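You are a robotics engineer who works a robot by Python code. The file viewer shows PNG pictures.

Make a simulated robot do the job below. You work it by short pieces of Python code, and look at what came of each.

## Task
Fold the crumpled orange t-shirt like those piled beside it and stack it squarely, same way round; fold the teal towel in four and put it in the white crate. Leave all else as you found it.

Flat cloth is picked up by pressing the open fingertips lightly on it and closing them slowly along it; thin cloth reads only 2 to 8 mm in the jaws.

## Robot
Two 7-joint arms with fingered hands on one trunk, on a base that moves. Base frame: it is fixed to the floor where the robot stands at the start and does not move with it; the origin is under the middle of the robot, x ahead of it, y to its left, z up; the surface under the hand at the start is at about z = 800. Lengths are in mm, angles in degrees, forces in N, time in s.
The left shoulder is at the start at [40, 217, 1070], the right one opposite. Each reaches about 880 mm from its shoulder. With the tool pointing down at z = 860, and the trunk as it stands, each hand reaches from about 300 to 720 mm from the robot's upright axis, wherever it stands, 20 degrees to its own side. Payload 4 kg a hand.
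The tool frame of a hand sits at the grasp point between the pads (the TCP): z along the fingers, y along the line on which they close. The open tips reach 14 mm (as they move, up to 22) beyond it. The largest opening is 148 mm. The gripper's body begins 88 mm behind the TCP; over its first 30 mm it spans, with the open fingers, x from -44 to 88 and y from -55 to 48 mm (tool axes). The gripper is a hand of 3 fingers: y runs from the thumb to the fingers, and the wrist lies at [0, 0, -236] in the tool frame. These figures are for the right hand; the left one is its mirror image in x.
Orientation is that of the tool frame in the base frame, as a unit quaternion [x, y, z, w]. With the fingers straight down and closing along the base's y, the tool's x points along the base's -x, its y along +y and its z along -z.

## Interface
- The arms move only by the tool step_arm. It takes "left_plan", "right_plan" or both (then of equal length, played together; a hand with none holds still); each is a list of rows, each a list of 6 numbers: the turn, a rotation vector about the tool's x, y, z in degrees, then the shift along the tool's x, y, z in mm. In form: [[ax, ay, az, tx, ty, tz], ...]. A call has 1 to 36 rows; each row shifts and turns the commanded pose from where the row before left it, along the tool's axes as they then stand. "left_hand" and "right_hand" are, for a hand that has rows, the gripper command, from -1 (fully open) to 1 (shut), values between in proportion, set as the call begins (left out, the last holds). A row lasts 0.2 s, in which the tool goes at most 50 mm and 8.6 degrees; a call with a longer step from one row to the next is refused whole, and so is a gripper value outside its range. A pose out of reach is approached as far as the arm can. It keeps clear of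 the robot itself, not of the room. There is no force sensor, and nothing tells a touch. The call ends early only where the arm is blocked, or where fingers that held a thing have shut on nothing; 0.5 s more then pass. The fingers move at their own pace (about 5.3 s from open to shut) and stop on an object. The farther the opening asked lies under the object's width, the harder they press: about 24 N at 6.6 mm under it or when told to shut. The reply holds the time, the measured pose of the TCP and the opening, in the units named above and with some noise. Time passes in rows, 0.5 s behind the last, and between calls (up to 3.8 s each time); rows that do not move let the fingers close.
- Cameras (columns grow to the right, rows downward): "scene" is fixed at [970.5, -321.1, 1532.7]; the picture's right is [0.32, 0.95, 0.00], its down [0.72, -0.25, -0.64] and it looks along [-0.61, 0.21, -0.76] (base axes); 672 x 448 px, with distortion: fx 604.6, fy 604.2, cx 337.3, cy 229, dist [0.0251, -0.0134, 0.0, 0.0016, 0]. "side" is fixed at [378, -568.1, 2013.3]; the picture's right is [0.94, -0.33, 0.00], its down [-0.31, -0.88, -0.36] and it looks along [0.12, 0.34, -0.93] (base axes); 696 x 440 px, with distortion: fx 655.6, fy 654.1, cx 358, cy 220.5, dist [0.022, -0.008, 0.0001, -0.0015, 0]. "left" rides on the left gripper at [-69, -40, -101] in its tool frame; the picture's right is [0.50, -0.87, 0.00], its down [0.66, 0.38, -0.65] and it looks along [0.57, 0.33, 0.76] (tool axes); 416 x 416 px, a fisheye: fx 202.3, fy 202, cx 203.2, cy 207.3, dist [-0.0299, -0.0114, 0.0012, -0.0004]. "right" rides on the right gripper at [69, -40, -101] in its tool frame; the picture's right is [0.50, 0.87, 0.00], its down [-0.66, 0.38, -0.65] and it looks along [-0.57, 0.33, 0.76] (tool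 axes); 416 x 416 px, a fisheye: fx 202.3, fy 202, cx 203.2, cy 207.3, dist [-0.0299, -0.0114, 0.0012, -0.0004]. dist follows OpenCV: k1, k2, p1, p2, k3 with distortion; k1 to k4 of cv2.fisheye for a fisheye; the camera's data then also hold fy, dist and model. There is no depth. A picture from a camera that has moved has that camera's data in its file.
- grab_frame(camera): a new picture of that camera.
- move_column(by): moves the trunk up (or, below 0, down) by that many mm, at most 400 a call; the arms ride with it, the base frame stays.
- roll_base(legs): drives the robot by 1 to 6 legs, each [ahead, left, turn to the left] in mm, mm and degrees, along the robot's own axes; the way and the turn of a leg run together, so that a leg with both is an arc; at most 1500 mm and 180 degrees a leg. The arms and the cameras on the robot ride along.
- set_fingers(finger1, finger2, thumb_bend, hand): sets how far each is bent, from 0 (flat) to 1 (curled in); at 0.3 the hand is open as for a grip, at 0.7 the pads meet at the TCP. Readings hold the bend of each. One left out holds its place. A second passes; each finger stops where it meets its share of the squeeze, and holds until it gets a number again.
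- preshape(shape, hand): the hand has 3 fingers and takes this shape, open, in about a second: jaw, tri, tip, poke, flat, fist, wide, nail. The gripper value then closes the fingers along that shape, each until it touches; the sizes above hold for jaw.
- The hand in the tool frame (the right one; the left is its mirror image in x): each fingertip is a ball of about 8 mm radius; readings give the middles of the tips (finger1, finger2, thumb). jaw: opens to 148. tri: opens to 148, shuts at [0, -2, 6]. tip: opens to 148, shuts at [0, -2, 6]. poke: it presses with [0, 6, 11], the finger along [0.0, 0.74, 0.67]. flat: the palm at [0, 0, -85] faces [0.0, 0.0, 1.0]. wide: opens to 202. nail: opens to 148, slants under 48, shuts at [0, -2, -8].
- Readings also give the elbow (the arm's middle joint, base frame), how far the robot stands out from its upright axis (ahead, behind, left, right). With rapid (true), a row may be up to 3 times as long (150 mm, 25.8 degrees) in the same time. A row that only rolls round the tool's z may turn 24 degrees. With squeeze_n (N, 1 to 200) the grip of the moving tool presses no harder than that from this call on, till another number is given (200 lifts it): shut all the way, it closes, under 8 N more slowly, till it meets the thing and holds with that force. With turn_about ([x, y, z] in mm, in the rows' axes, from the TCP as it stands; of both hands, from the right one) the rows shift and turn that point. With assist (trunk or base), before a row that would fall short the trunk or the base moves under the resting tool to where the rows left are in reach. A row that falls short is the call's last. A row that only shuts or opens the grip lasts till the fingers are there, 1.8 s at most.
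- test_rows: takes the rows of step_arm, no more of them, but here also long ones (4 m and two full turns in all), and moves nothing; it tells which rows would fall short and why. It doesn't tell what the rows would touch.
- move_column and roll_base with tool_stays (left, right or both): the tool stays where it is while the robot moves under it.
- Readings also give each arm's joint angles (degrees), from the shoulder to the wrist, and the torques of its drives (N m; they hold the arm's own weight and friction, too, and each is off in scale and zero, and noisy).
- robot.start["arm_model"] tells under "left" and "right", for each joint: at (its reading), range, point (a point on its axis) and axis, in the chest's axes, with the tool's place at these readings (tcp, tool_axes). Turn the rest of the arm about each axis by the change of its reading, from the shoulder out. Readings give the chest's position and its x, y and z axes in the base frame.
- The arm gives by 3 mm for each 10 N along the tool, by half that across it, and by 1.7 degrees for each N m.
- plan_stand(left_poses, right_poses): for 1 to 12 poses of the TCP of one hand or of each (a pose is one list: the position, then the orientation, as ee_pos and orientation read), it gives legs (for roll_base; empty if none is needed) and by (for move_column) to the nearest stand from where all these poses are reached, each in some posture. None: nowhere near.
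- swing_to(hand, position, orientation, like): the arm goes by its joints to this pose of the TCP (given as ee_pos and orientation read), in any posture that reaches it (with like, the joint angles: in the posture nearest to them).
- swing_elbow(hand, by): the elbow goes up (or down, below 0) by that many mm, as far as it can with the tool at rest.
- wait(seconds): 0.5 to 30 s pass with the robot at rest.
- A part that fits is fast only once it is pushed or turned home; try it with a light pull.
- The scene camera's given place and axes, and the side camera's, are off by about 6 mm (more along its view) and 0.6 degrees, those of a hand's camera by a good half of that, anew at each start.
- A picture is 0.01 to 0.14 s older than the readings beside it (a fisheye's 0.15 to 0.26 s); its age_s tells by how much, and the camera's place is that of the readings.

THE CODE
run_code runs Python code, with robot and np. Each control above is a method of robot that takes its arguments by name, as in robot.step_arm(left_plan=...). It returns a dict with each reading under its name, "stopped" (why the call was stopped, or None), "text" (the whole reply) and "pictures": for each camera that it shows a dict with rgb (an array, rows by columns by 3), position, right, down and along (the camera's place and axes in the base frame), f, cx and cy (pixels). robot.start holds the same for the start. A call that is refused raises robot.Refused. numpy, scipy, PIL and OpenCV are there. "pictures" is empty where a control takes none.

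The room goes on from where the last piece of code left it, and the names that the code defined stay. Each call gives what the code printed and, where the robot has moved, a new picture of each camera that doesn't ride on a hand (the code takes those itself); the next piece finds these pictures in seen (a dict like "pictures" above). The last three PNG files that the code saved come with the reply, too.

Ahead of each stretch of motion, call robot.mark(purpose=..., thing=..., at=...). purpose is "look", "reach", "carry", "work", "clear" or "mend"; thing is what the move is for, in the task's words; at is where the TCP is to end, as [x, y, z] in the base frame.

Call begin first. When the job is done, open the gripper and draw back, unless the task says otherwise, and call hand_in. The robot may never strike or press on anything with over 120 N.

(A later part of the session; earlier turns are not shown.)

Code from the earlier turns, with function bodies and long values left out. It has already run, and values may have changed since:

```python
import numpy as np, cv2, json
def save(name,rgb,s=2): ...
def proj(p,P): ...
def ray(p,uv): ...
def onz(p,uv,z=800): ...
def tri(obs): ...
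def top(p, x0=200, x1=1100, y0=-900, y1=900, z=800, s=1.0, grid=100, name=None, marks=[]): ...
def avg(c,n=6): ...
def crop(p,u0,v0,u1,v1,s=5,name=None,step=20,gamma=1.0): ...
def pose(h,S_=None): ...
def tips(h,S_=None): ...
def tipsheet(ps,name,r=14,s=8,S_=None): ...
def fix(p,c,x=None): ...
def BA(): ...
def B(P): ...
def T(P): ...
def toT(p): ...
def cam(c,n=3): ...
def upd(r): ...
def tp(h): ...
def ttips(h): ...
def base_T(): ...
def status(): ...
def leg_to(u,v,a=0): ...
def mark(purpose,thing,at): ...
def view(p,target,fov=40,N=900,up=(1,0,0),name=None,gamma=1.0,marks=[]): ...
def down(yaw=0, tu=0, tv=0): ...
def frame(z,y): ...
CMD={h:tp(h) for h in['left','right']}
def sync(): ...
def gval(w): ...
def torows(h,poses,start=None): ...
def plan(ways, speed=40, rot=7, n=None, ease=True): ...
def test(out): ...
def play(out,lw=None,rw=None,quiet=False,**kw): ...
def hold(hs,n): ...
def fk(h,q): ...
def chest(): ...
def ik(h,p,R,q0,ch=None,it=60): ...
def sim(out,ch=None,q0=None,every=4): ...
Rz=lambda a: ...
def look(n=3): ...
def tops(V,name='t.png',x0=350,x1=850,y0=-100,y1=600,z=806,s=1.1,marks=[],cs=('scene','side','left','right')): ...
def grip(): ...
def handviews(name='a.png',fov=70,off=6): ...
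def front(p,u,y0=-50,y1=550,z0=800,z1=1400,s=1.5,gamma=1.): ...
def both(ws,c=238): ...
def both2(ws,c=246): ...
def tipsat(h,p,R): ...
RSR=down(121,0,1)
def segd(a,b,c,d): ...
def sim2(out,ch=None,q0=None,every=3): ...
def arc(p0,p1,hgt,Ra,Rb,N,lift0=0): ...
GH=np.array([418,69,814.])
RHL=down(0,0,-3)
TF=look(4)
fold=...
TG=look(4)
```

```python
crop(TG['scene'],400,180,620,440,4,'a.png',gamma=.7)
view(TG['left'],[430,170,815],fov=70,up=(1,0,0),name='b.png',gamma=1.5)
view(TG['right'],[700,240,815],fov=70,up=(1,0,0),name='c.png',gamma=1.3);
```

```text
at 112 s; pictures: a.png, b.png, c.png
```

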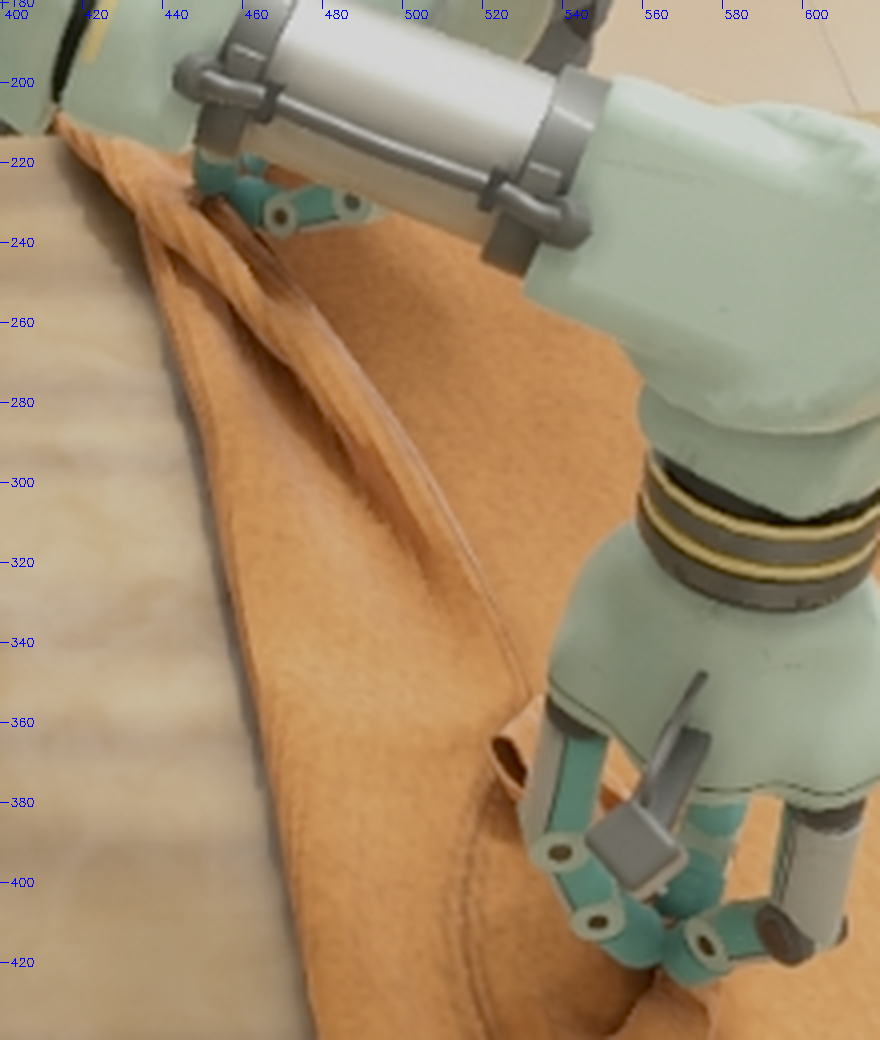

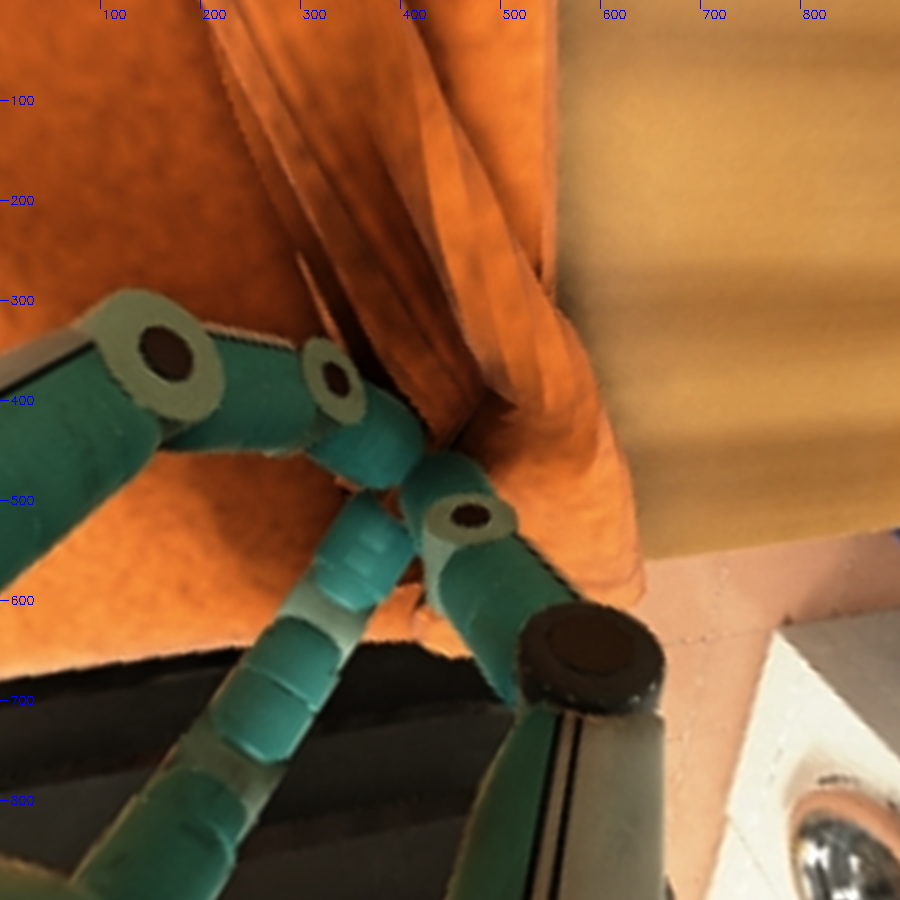

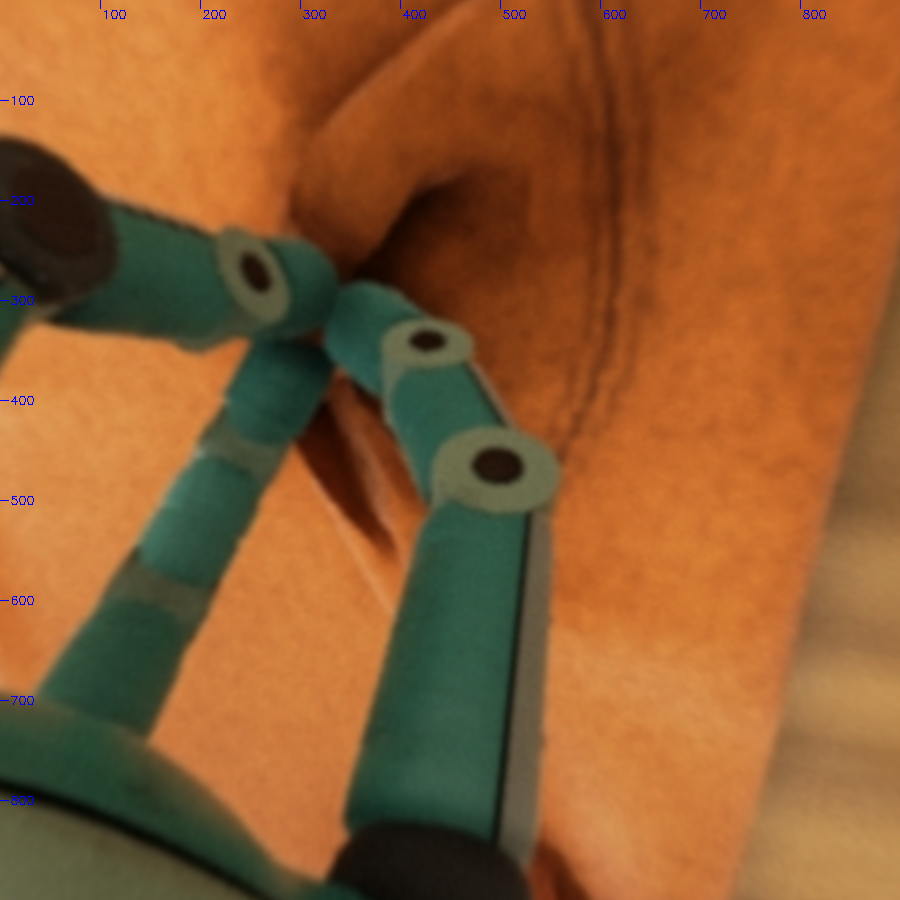

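```python
mark('work','orange t-shirt',[730,283,832])
out=plan({'left':[([428,200,838],down(0,0,-30)),([430,222,829],down(0,0,-32))],'right':[([730,273,840],None),([729,283,832],None)]},speed=9)
play(out); grip()
TG=look(4); tops(TG,z=810,x0=330,x1=860)
view(TG['left'],[430,190,815],fov=70,up=(1,0,0),name='b.png',gamma=1.5);
```

```text
t 114.3 stopped None base [ 75.9 242.6   0.6] chest z 1068.7
left [431.3 221.8 828.9] z [ 0.01 -0.52 -0.85] y [-0.    0.85 -0.52] w 0.9 q [88, 31, -96, 132, -121, 64, -4] elb [ 447.  623. 1057.]
right [728.5 283.6 831.9] z [ 0.31  0.05 -0.95] y [-0.86 -0.42 -0.3 ] w 0.0 q [91, 3, -94, 63, -129, 90, 11] elb [ 490.   42. 1073.]
left err [ 1.3 -0.2 -0.1] 0.5
right err [-0.5  0.6 -0.1] 0.4
left [[-8.5, 5.9, 4.6], [8.0, 7.0, 5.4], [-0.1, -5.7, 6.0]] [0.69, 0.69, 0.7] 0.9
right [[6.8, 5.9, 7.2], [-9.1, 6.2, 4.7], [-0.1, -5.5, 5.3]] [0.69, 0.69, 0.7] 0.0
at 115 s; pictures: scene, side, t.png, b.png
```

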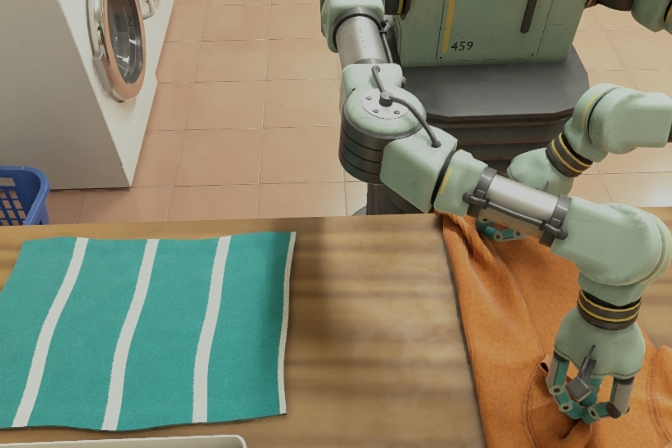

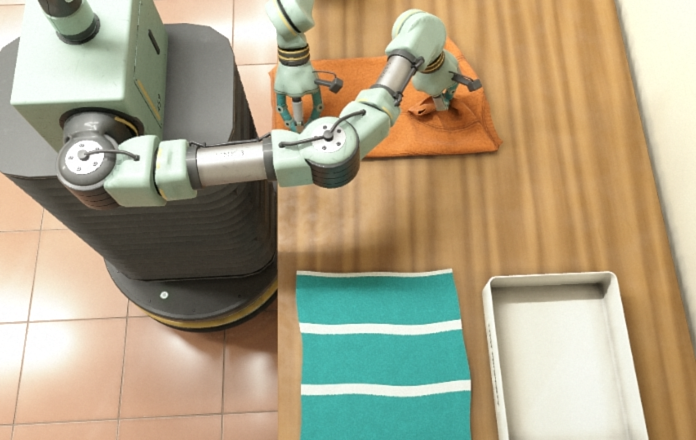

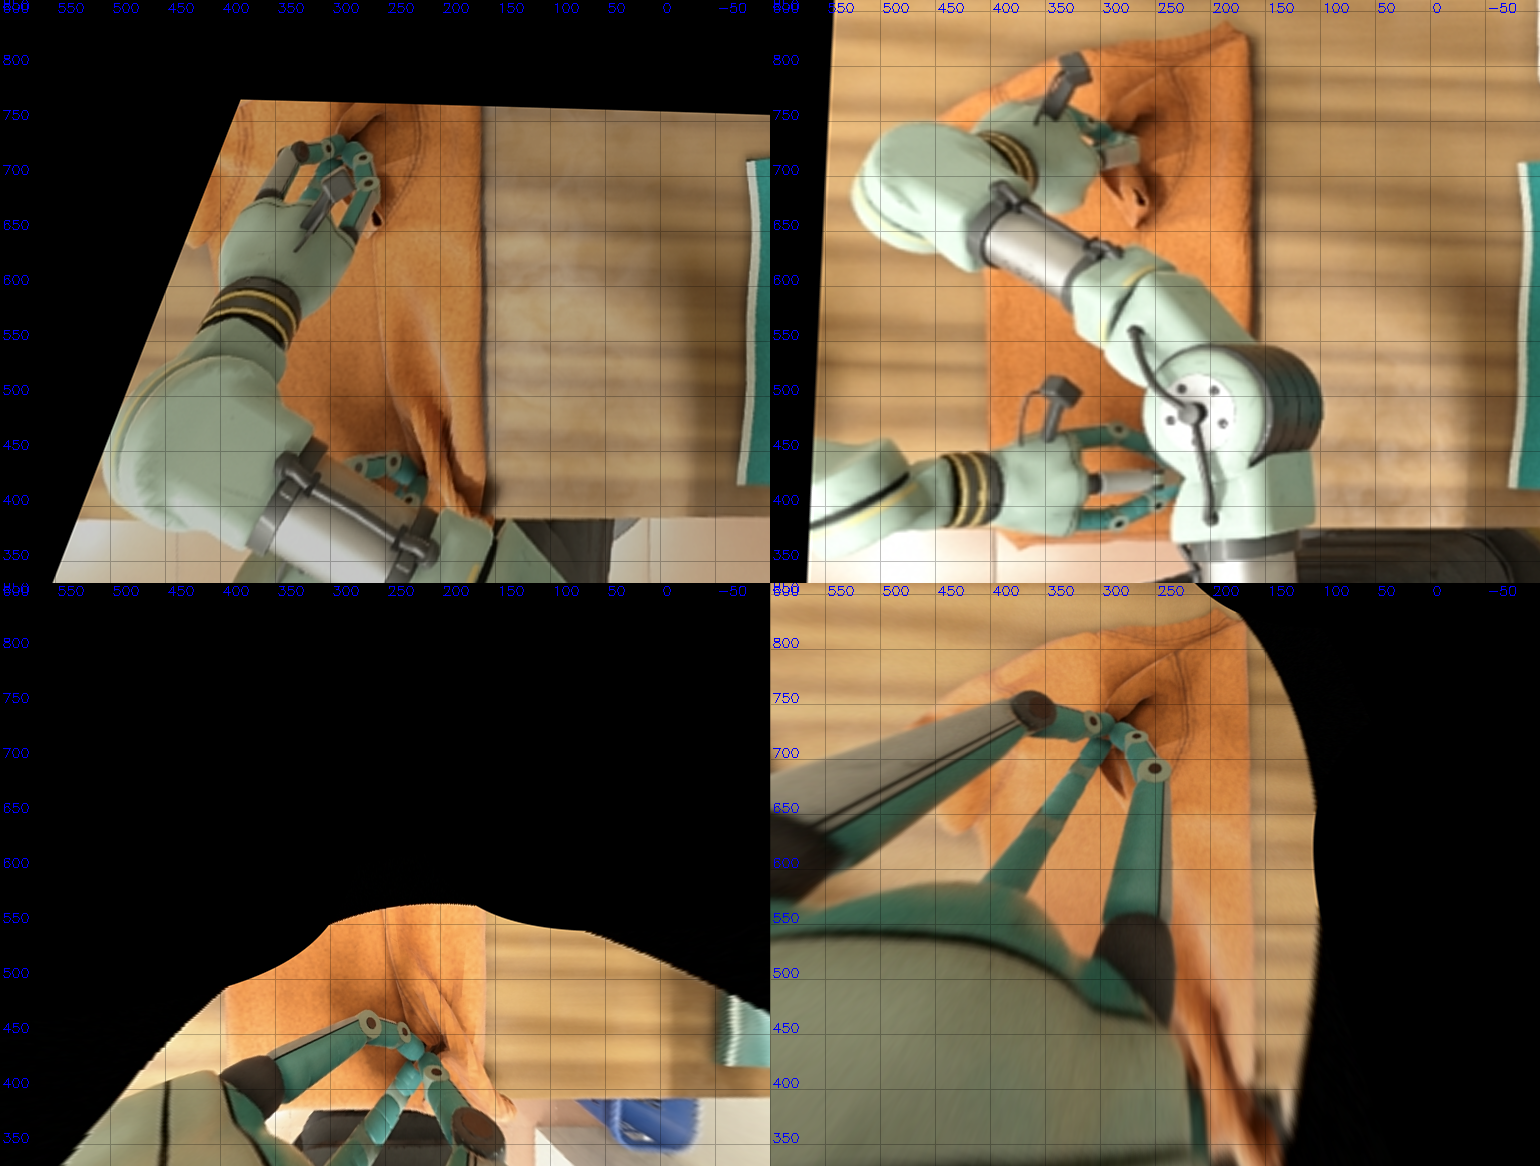

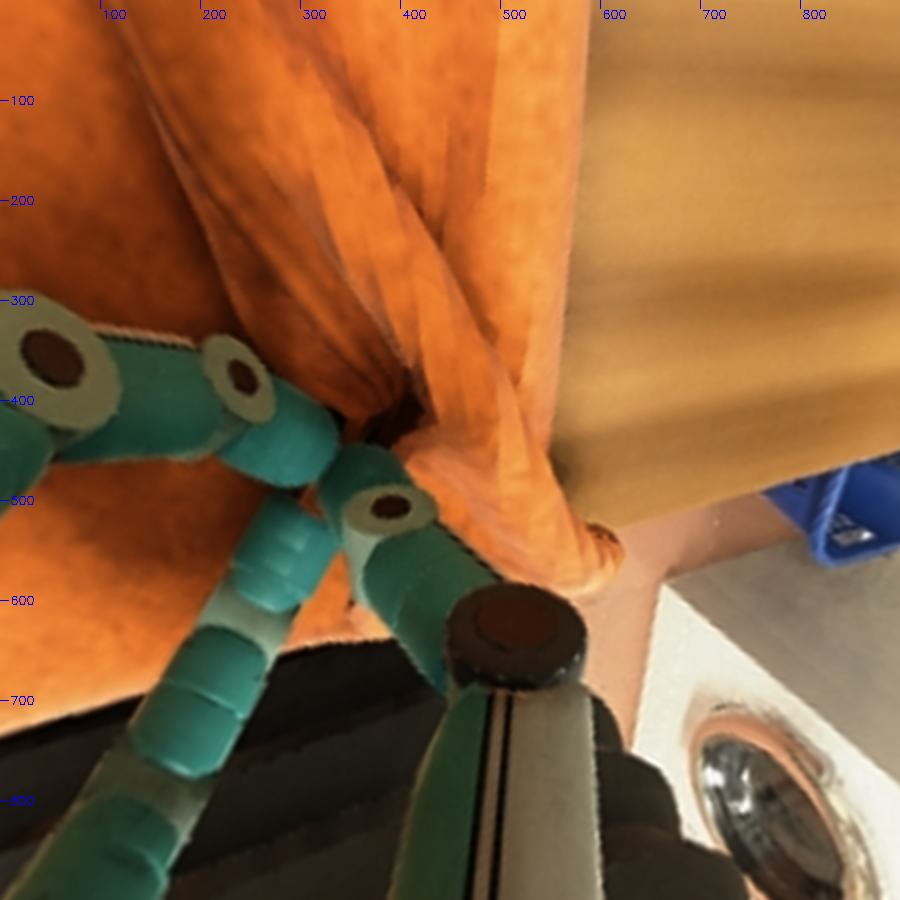

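```python
mark('mend','orange t-shirt',[765,8,823])
RSR2=down(118,11,0)
out={'left':arc(CMD['left'][0],[462,52,822],42,CMD['left'][1],down(0,0,-8),16),'right':arc(CMD['right'][0],[765,8,823],85,CMD['right'][1],RSR2,16)}
sim2(out,every=4); r=test(out)
if 'every row is in reach' in r['text']:
    play(out); grip()
    TH=look(4); tops(TH,z=806,x0=350,x1=890)
```

```text
3 d 227 2 1  l [94, 22, -95, 126, -115, 70, -4] e0 elb [468, 574, 1091] r [96, 8, -93, 63, -124, 95, 3] e0 elb [489, 12, 1108]
7 d 224 2 1  l [98, 9, -95, 114, -110, 75, -6] e0 elb [482, 493, 1119] r [99, 17, -94, 64, -121, 98, -8] e0 elb [480, -47, 1125]
11 d 205 2 1  l [99, -4, -98, 99, -107, 79, -11] e0 elb [479, 412, 1123] r [97, 25, -96, 62, -119, 96, -18] e0 elb [469, -94, 1107]
15 d 177 2 1  l [98, -12, -101, 88, -106, 82, -15] e0 elb [470, 358, 1112] r [91, 27, -96, 57, -119, 91, -23] e0 elb [466, -108, 1073]
16 rows: every row is in reach
left fingertips at the last pose, as now bent (base frame): [[469.0, -84.0, 816.0], [453.0, -78.0, 816.0], [457.0, -92.0, 817.0]]
right fingertips at the last pose, as now bent (base frame): [[731.0, -225.0, 816.0], [728.0, -209.0, 816.0], [741.0, -216.0, 818.0]]
t 119.7 stopped None base [ 75.9 242.6   0.6] chest z 1068.7
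left [463.7  52.5 822. ] z [ 0.   -0.14 -0.99] y [-0.    0.99 -0.14] w 0.7 q [98, -12, -101, 90, -107, 82, -14] elb [ 470.  360. 1115.]
right [765.9   8.6 822.8] z [ 0.19  0.01 -0.98] y [-0.86 -0.47 -0.17] w 0.0 q [92, 27, -98, 59, -118, 90, -22] elb [ 465. -112. 1078.]
left err [1.7 0.5 0. ] 0.3
right err [ 0.9  0.6 -0.2] 0.4
left [[-8.5, 5.9, 4.6], [8.0, 7.0, 5.4], [-0.1, -5.7, 6.0]] [0.69, 0.69, 0.7] 0.7
right [[6.5, 7.5, 6.4], [-9.1, 6.2, 4.7], [-0.1, -5.5, 5.3]] [0.69, 0.69, 0.7] 0.0
at 120 s; pictures: scene, side, t.png
```

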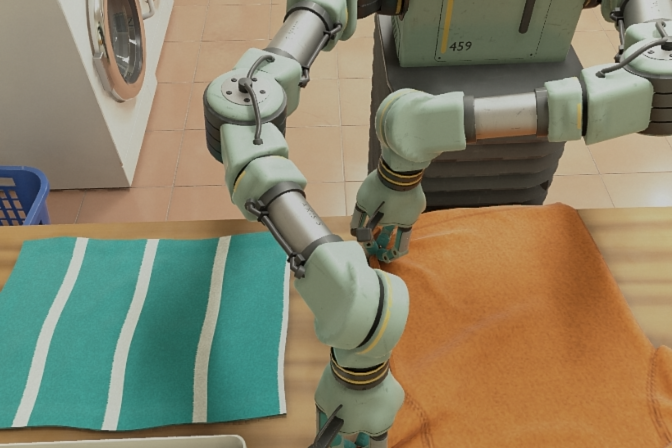

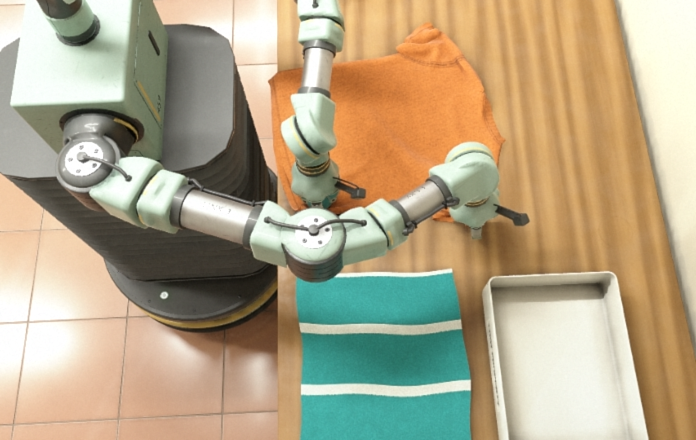

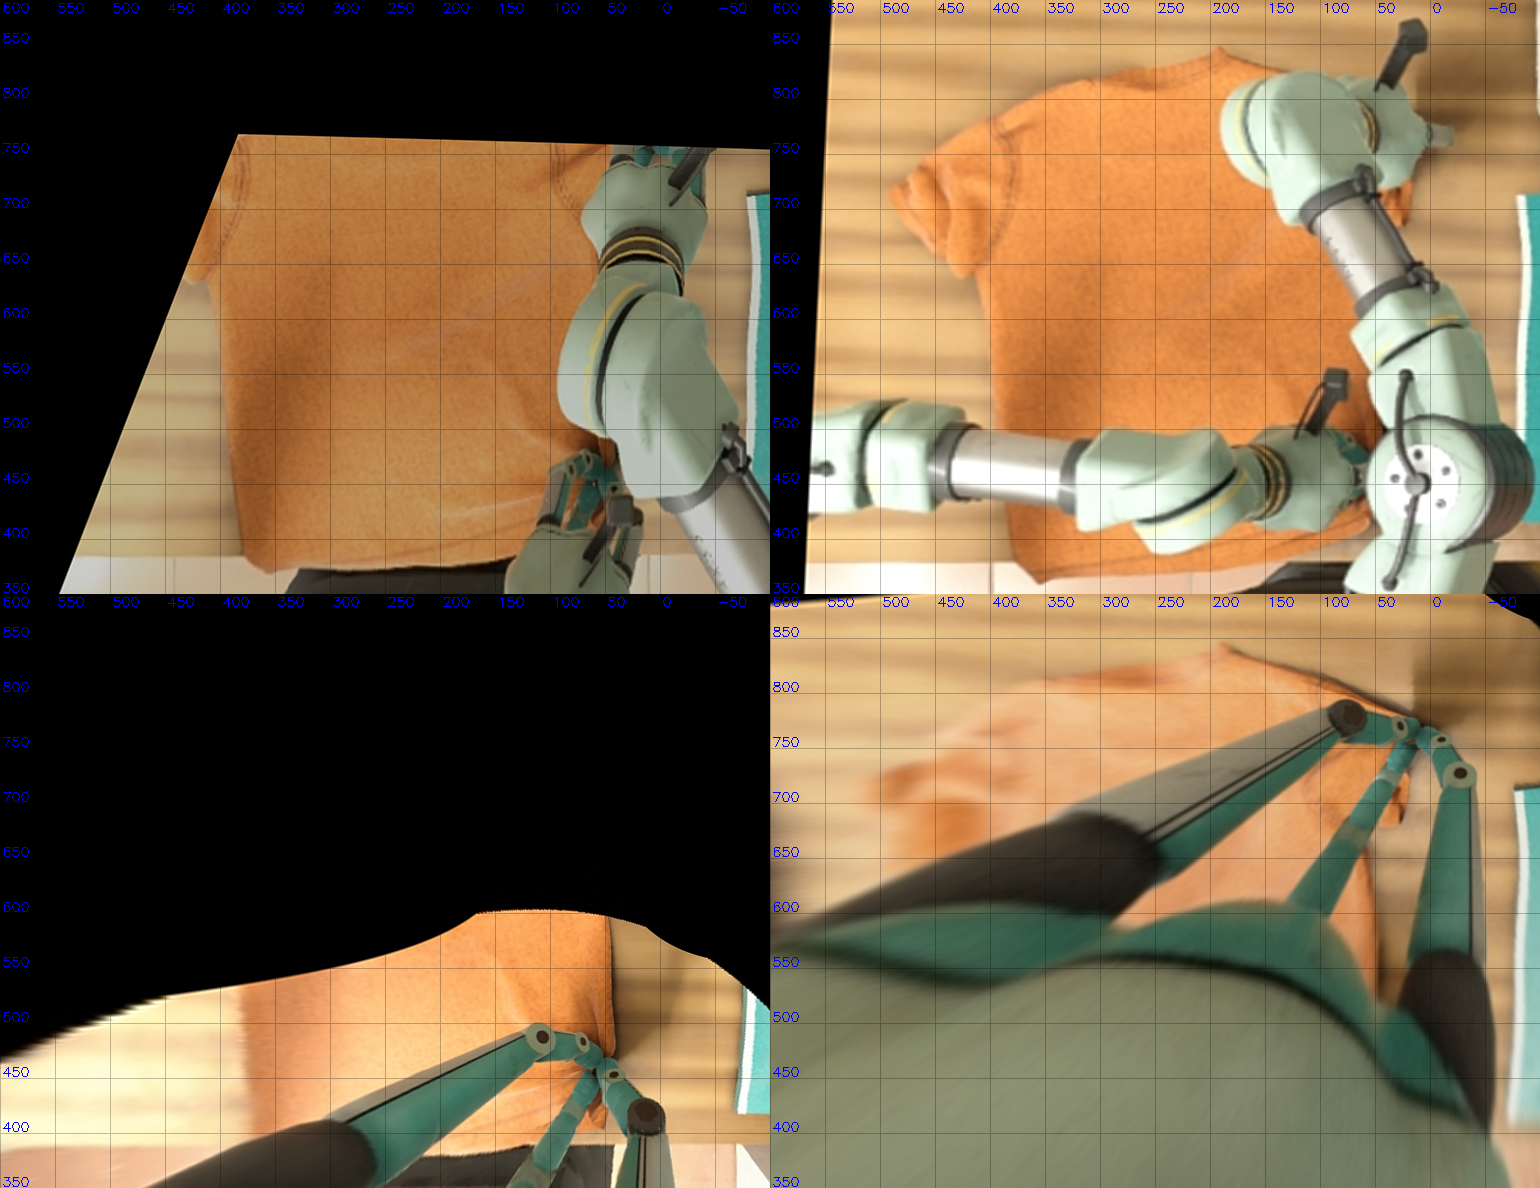

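```python
mark('work','orange t-shirt',[738,262,832])
fold={'left':arc(CMD['left'][0],[452,157,829],34,CMD['left'][1],down(0,0,-35),18),'right':arc(CMD['right'][0],[738,262,833],62,CMD['right'][1],down(115,19,2),18)}
play(fold); grip()
TG=look(4); tops(TG,z=810,x0=350,x1=890)
view(TG['left'],[440,160,815],fov=80,up=(1,0,0),name='b.png',gamma=1.5);
```

```text
t 124.9 stopped None base [ 75.9 242.6   0.6] chest z 1069.7
left [453.4 157.6 829.1] z [ 0.01 -0.57 -0.82] y [-0.    0.82 -0.57] w 0.7 q [86, 22, -95, 123, -121, 61, -2] elb [ 468.  570. 1046.]
right [737.4 262.2 832.4] z [ 0.32  0.04 -0.95] y [-0.85 -0.42 -0.3 ] w 0.0 q [91, 5, -94, 64, -130, 90, 10] elb [ 491.   29. 1074.]
left err [1.4 0.6 0.1] 0.5
right err [-0.6  0.2 -0.6] 0.5
left [[-8.5, 5.9, 4.6], [8.0, 7.0, 5.4], [-0.1, -5.7, 6.0]] [0.69, 0.69, 0.7] 0.7
right [[6.5, 7.5, 6.4], [-9.1, 6.2, 4.7], [-0.1, -5.5, 5.3]] [0.69, 0.69, 0.7] 0.0
at 125 s; pictures: scene, side, t.png, b.png
```

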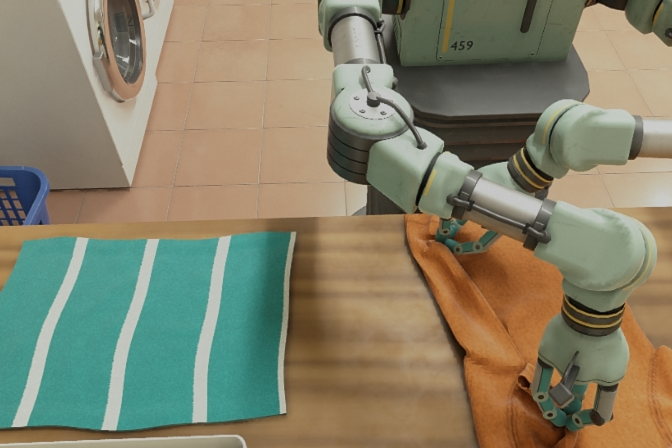

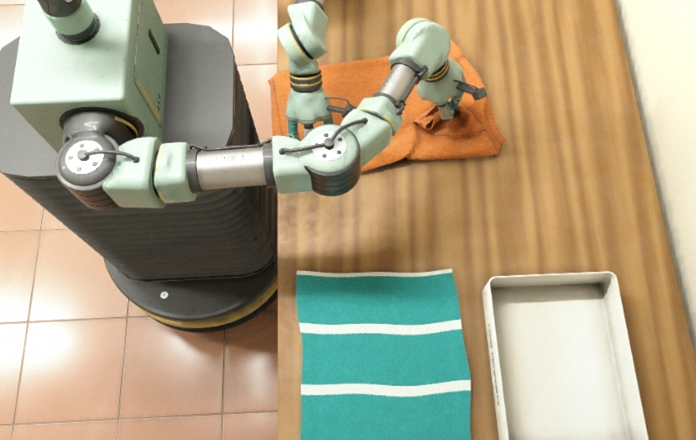

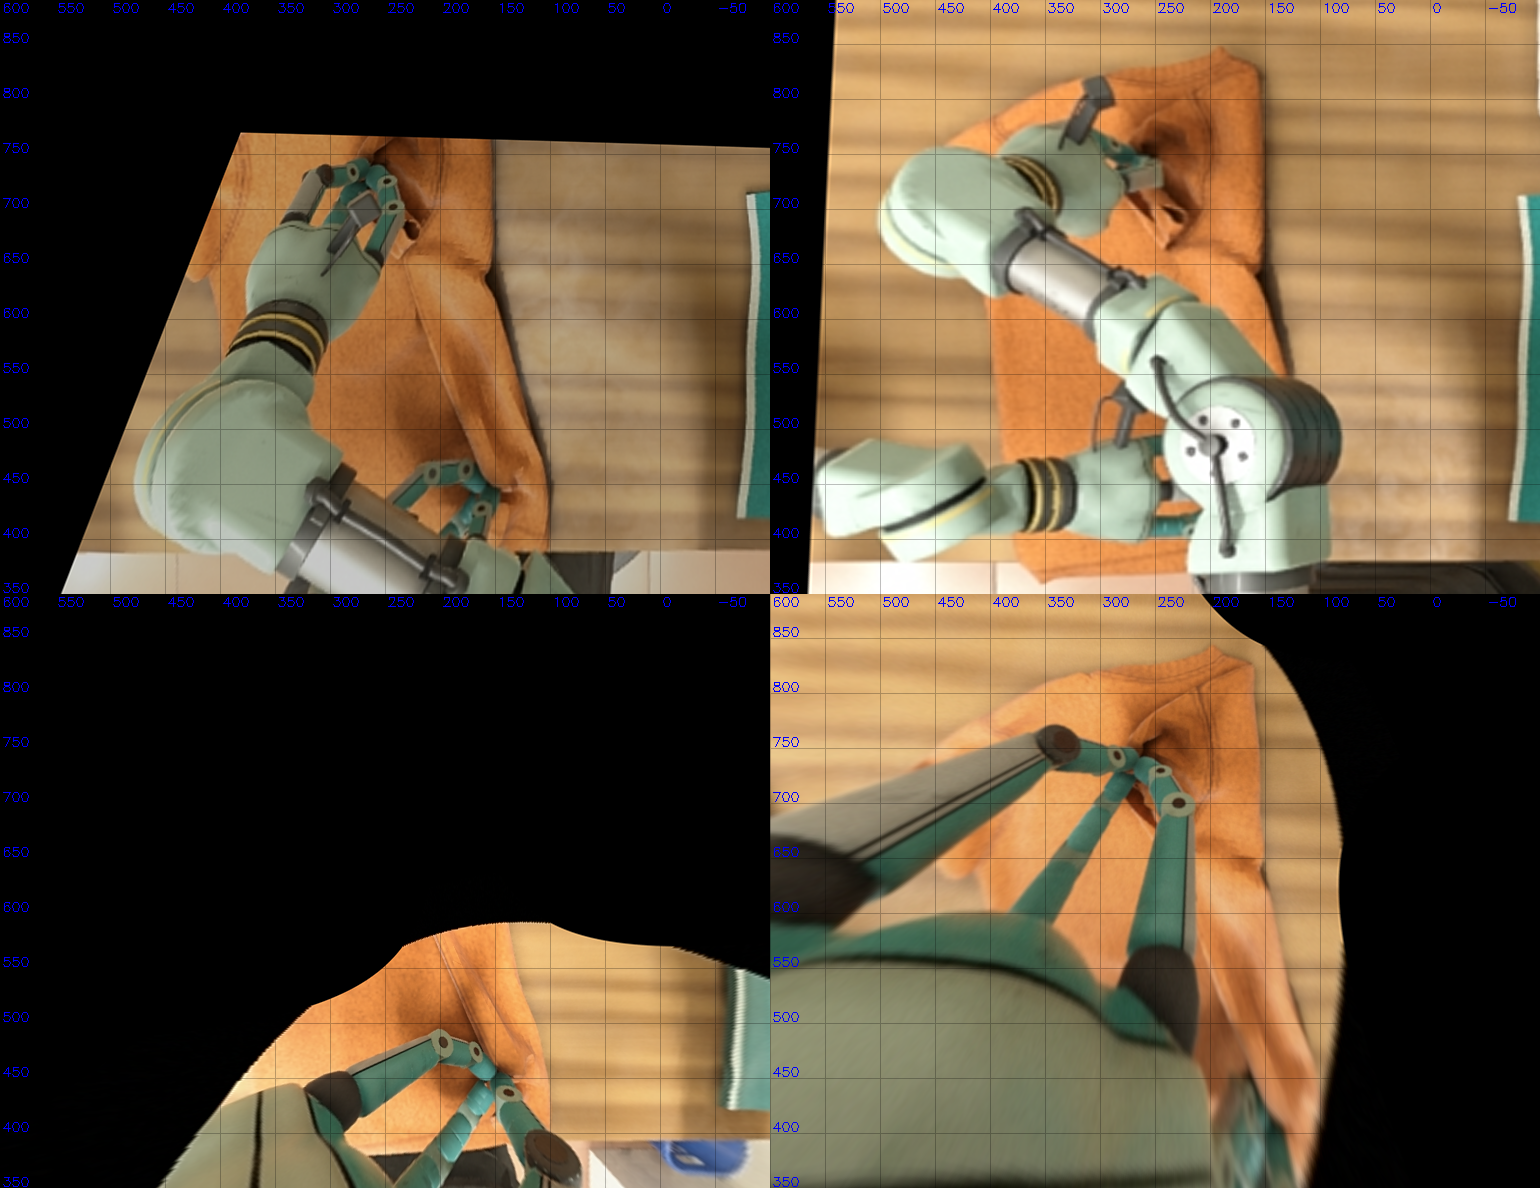

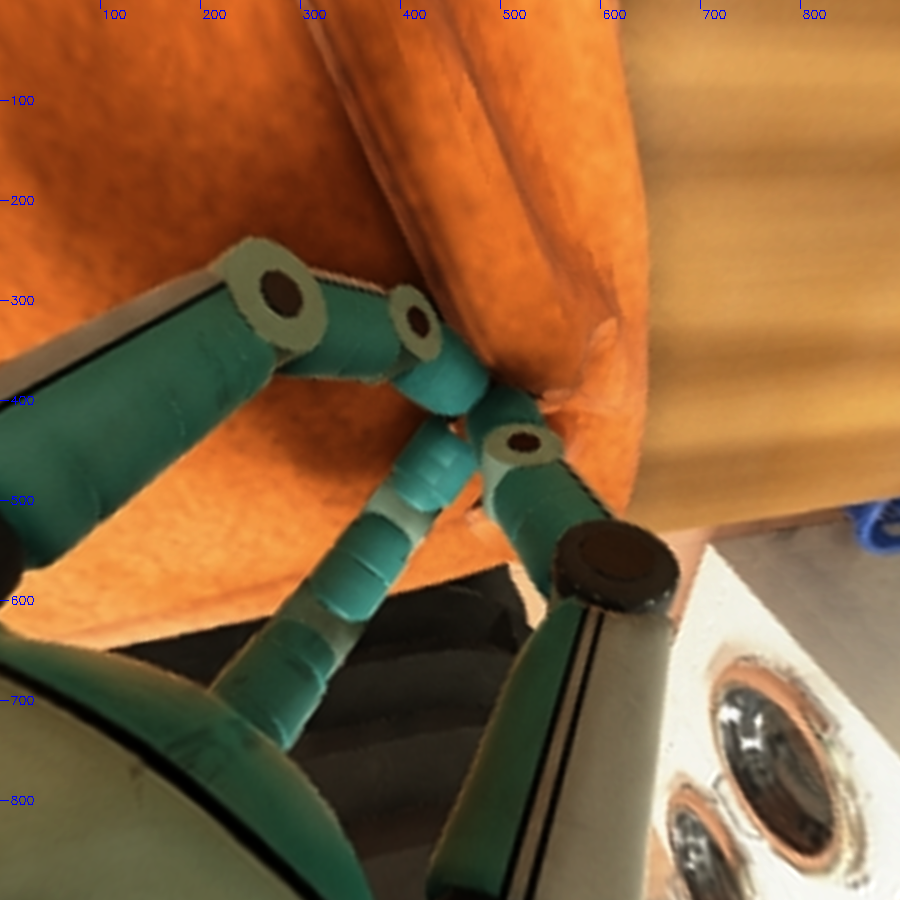

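```python
mark('work','orange t-shirt',[446,200,829])
play(plan({'left':[([449,180,838],down(0,0,-38)),([446,200,830],down(0,0,-40))]},speed=9)); grip()
TG=look(4); tops(TG,z=810,x0=350,x1=890)
view(TG['left'],[440,180,815],fov=80,up=(1,0,0),name='b.png',gamma=1.5);
```

```text
t 126.8 stopped None base [ 75.9 242.6   0.6] chest z 1069.7
left [447.6 200.6 830.3] z [ 0.   -0.64 -0.77] y [-0.    0.77 -0.64] w 0.7 q [83, 32, -94, 128, -120, 56, -6] elb [ 441.  630. 1030.]
right [737.7 262.4 833.1] z [ 0.32  0.04 -0.95] y [-0.85 -0.42 -0.3 ] w 0.0 q [91, 5, -94, 64, -130, 90, 10] elb [ 491.   29. 1074.]
left err [1.6 0.6 0.3] 0.4
left [[-9.0, 6.7, 5.2], [8.0, 7.0, 5.4], [-0.1, -5.7, 6.0]] [0.69, 0.69, 0.7] 0.7
right [[6.5, 7.5, 6.4], [-9.1, 6.2, 4.7], [-0.1, -5.5, 5.3]] [0.69, 0.69, 0.7] 0.0
at 127 s; pictures: scene, side, t.png, b.png
```

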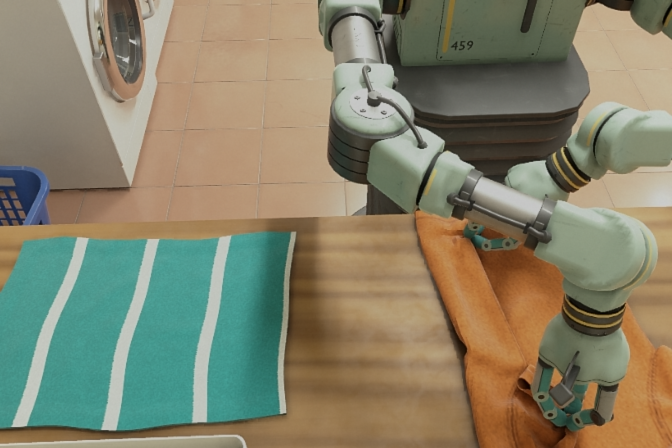

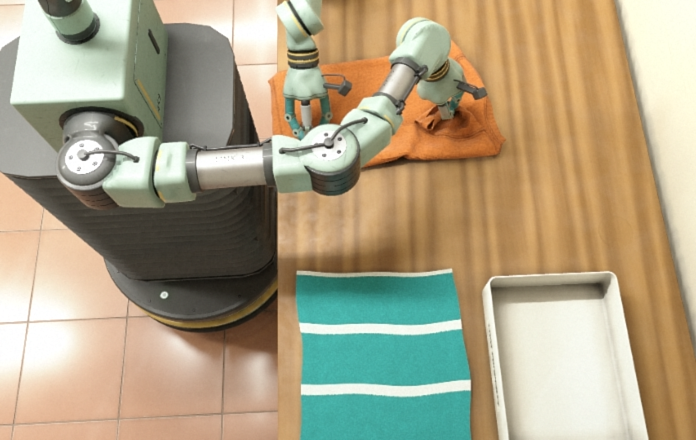

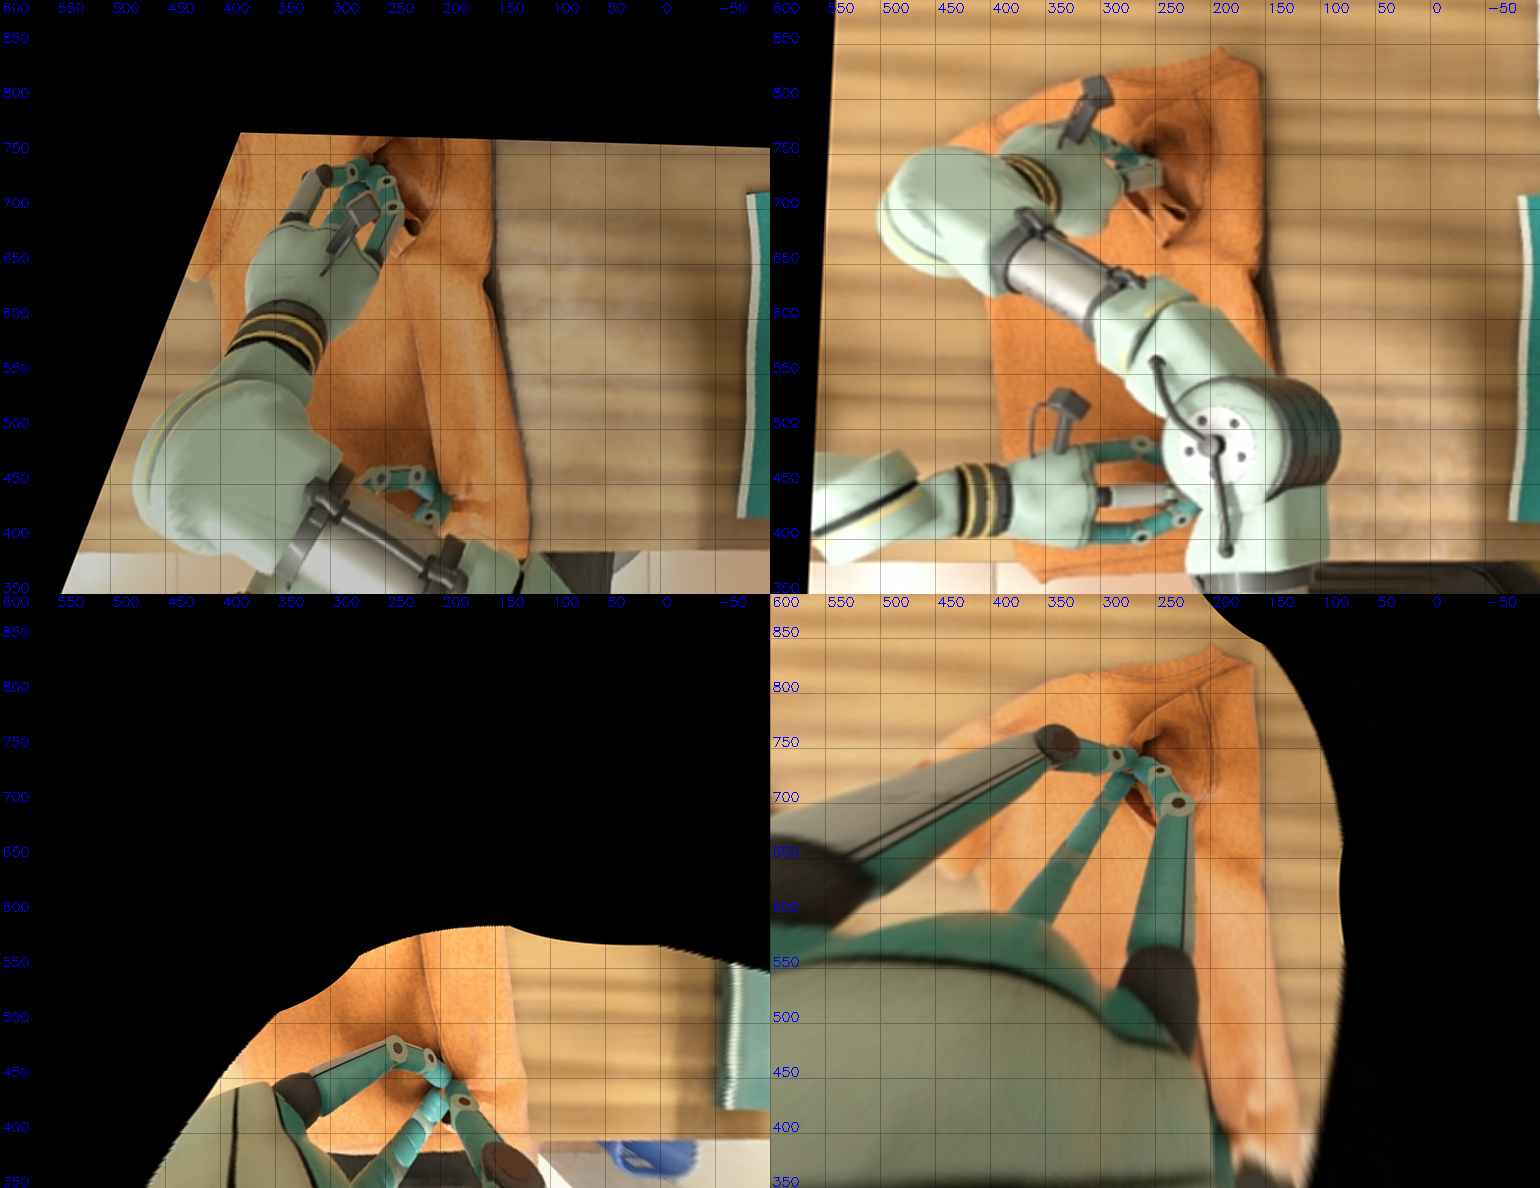

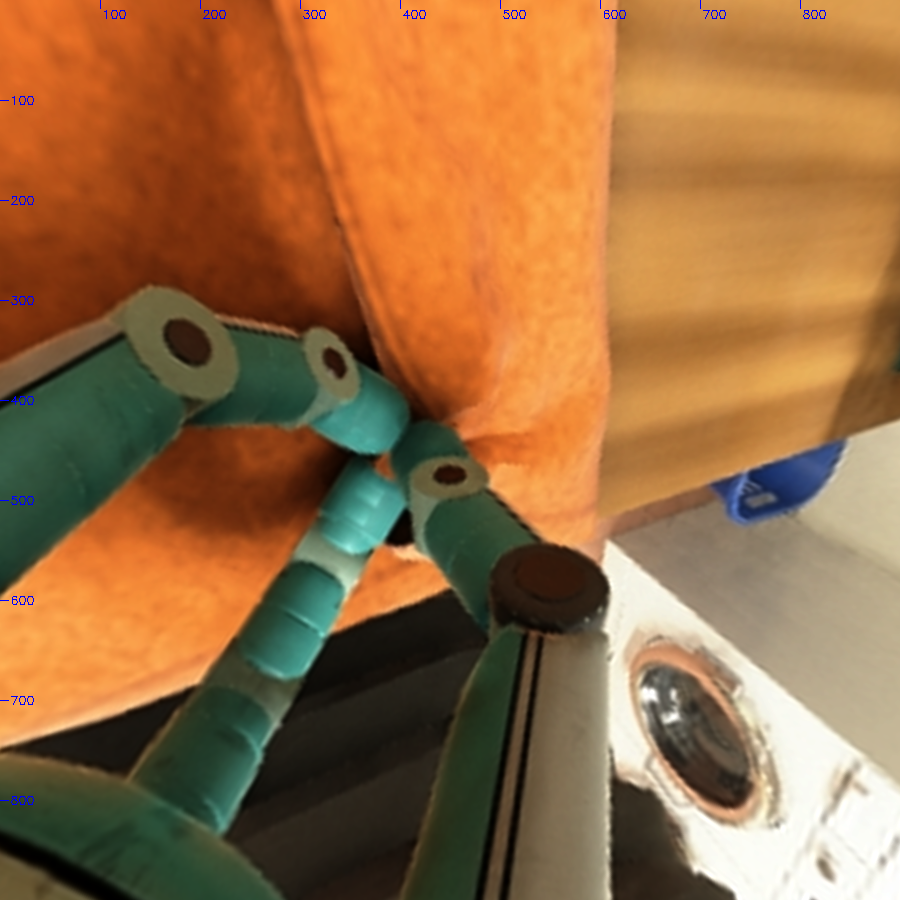

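```python
pl,Rl=CMD['left']; pr,Rr_=CMD['right']
o=plan({'left':[(pl+[0,22,34],Rl),([520,400,915],down(35,0,-18)),([715,450,895],down(80,3,0))],
        'right':[(pr+[-8,2,42],Rr_),([620,265,925],down(135,8,10)),([432,345,885],down(180,0,12))]},speed=38)
out={'left':[(pl+[0,1.5*k,0],Rl) for k in(1,2,3,4)]+o['left'],'right':[(pr,Rr_)]*4+o['right']}
sim2(out,every=2); r=test(out)
if 'every row is in reach' in r['text']:
    mark('reach','orange t-shirt',[432,365,815])
    play(out,lw=36,rw=32)
    TI=look(4); tops(TI,z=808,x0=330,x1=880)
```

```text
1 d 229 2 1  l [83, 32, -94, 127, -119, 56, -8] e0 elb [440, 633, 1028] r [90, 4, -94, 63, -130, 90, 10] e0 elb [492, 32, 1071]
3 d 231 2 1  l [83, 33, -94, 128, -118, 55, -8] e0 elb [439, 636, 1028] r [90, 4, -94, 63, -130, 90, 10] e0 elb [492, 32, 1071]
5 d 240 2 1  l [88, 37, -92, 130, -111, 59, -10] e0 elb [429, 657, 1060] r [95, 6, -93, 66, -127, 94, 8] e0 elb [490, 26, 1103]
7 d 229 2 2  l [95, 44, -91, 129, -103, 68, -10] e0 elb [402, 693, 1096] r [98, 9, -91, 72, -123, 96, 3] e0 elb [488, 4, 1119]
9 d 192 2 2  l [102, 49, -94, 122, -97, 79, -15] e0 elb [376, 717, 1121] r [99, 12, -90, 81, -119, 99, 0] e0 elb [484, -18, 1128]
11 d 163 2 2  l [105, 47, -98, 113, -98, 88, -15] e0 elb [378, 711, 1137] r [99, 15, -88, 90, -116, 99, -3] e0 elb [481, -37, 1129]
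13 d 149 2 2  l [107, 44, -101, 104, -101, 91, -9] e0 elb [390, 696, 1146] r [99, 16, -87, 99, -115, 98, -7] e0 elb [481, -41, 1128]
15 d 185 2 2  l [107, 38, -104, 90, -104, 95, -5] e0 elb [414, 663, 1153] r [98, 13, -87, 106, -114, 97, -9] e0 elb [484, -24, 1123]
17 d 268 1 2  l [105, 27, -108, 69, -105, 98, -5] e0 elb [448, 604, 1149] r [96, 8, -87, 112, -115, 95, -10] e0 elb [489, 11, 1113]
18 d 257 0 2  l [104, 23, -109, 61, -105, 100, -6] e0 elb [457, 583, 1145] r [96, 6, -87, 113, -116, 95, -10] e0 elb [490, 23, 1110]
19 rows: every row is in reach
left fingertips at the last pose, as now bent (base frame): [[815.0, 232.0, 891.0], [807.0, 217.0, 891.0], [821.0, 219.0, 891.0]]
right fingertips at the last pose, as now bent (base frame): [[519.0, 195.0, 876.0], [504.0, 201.0, 878.0], [516.0, 209.0, 880.0]]
t 131.2 stopped None base [ 75.9 242.6   0.6] chest z 1069.8
left [715.3 451.6 896.1] z [ 0.05  0.   -1.  ] y [-0.98  0.17 -0.05] w 36.8 q [104, 24, -108, 63, -106, 100, -5] elb [ 454.  588. 1147.]
right [431.1 345.  884.3] z [-0.    0.2  -0.98] y [ 0.01 -0.98 -0.2 ] w 32.9 q [96, 6, -88, 114, -116, 95, -9] elb [ 489.   24. 1113.]
left err [0.3 1.6 1.1] 0.2
right err [-0.9  0.  -0.7] 0.5
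at 131 s; pictures: scene, side, t.png
```

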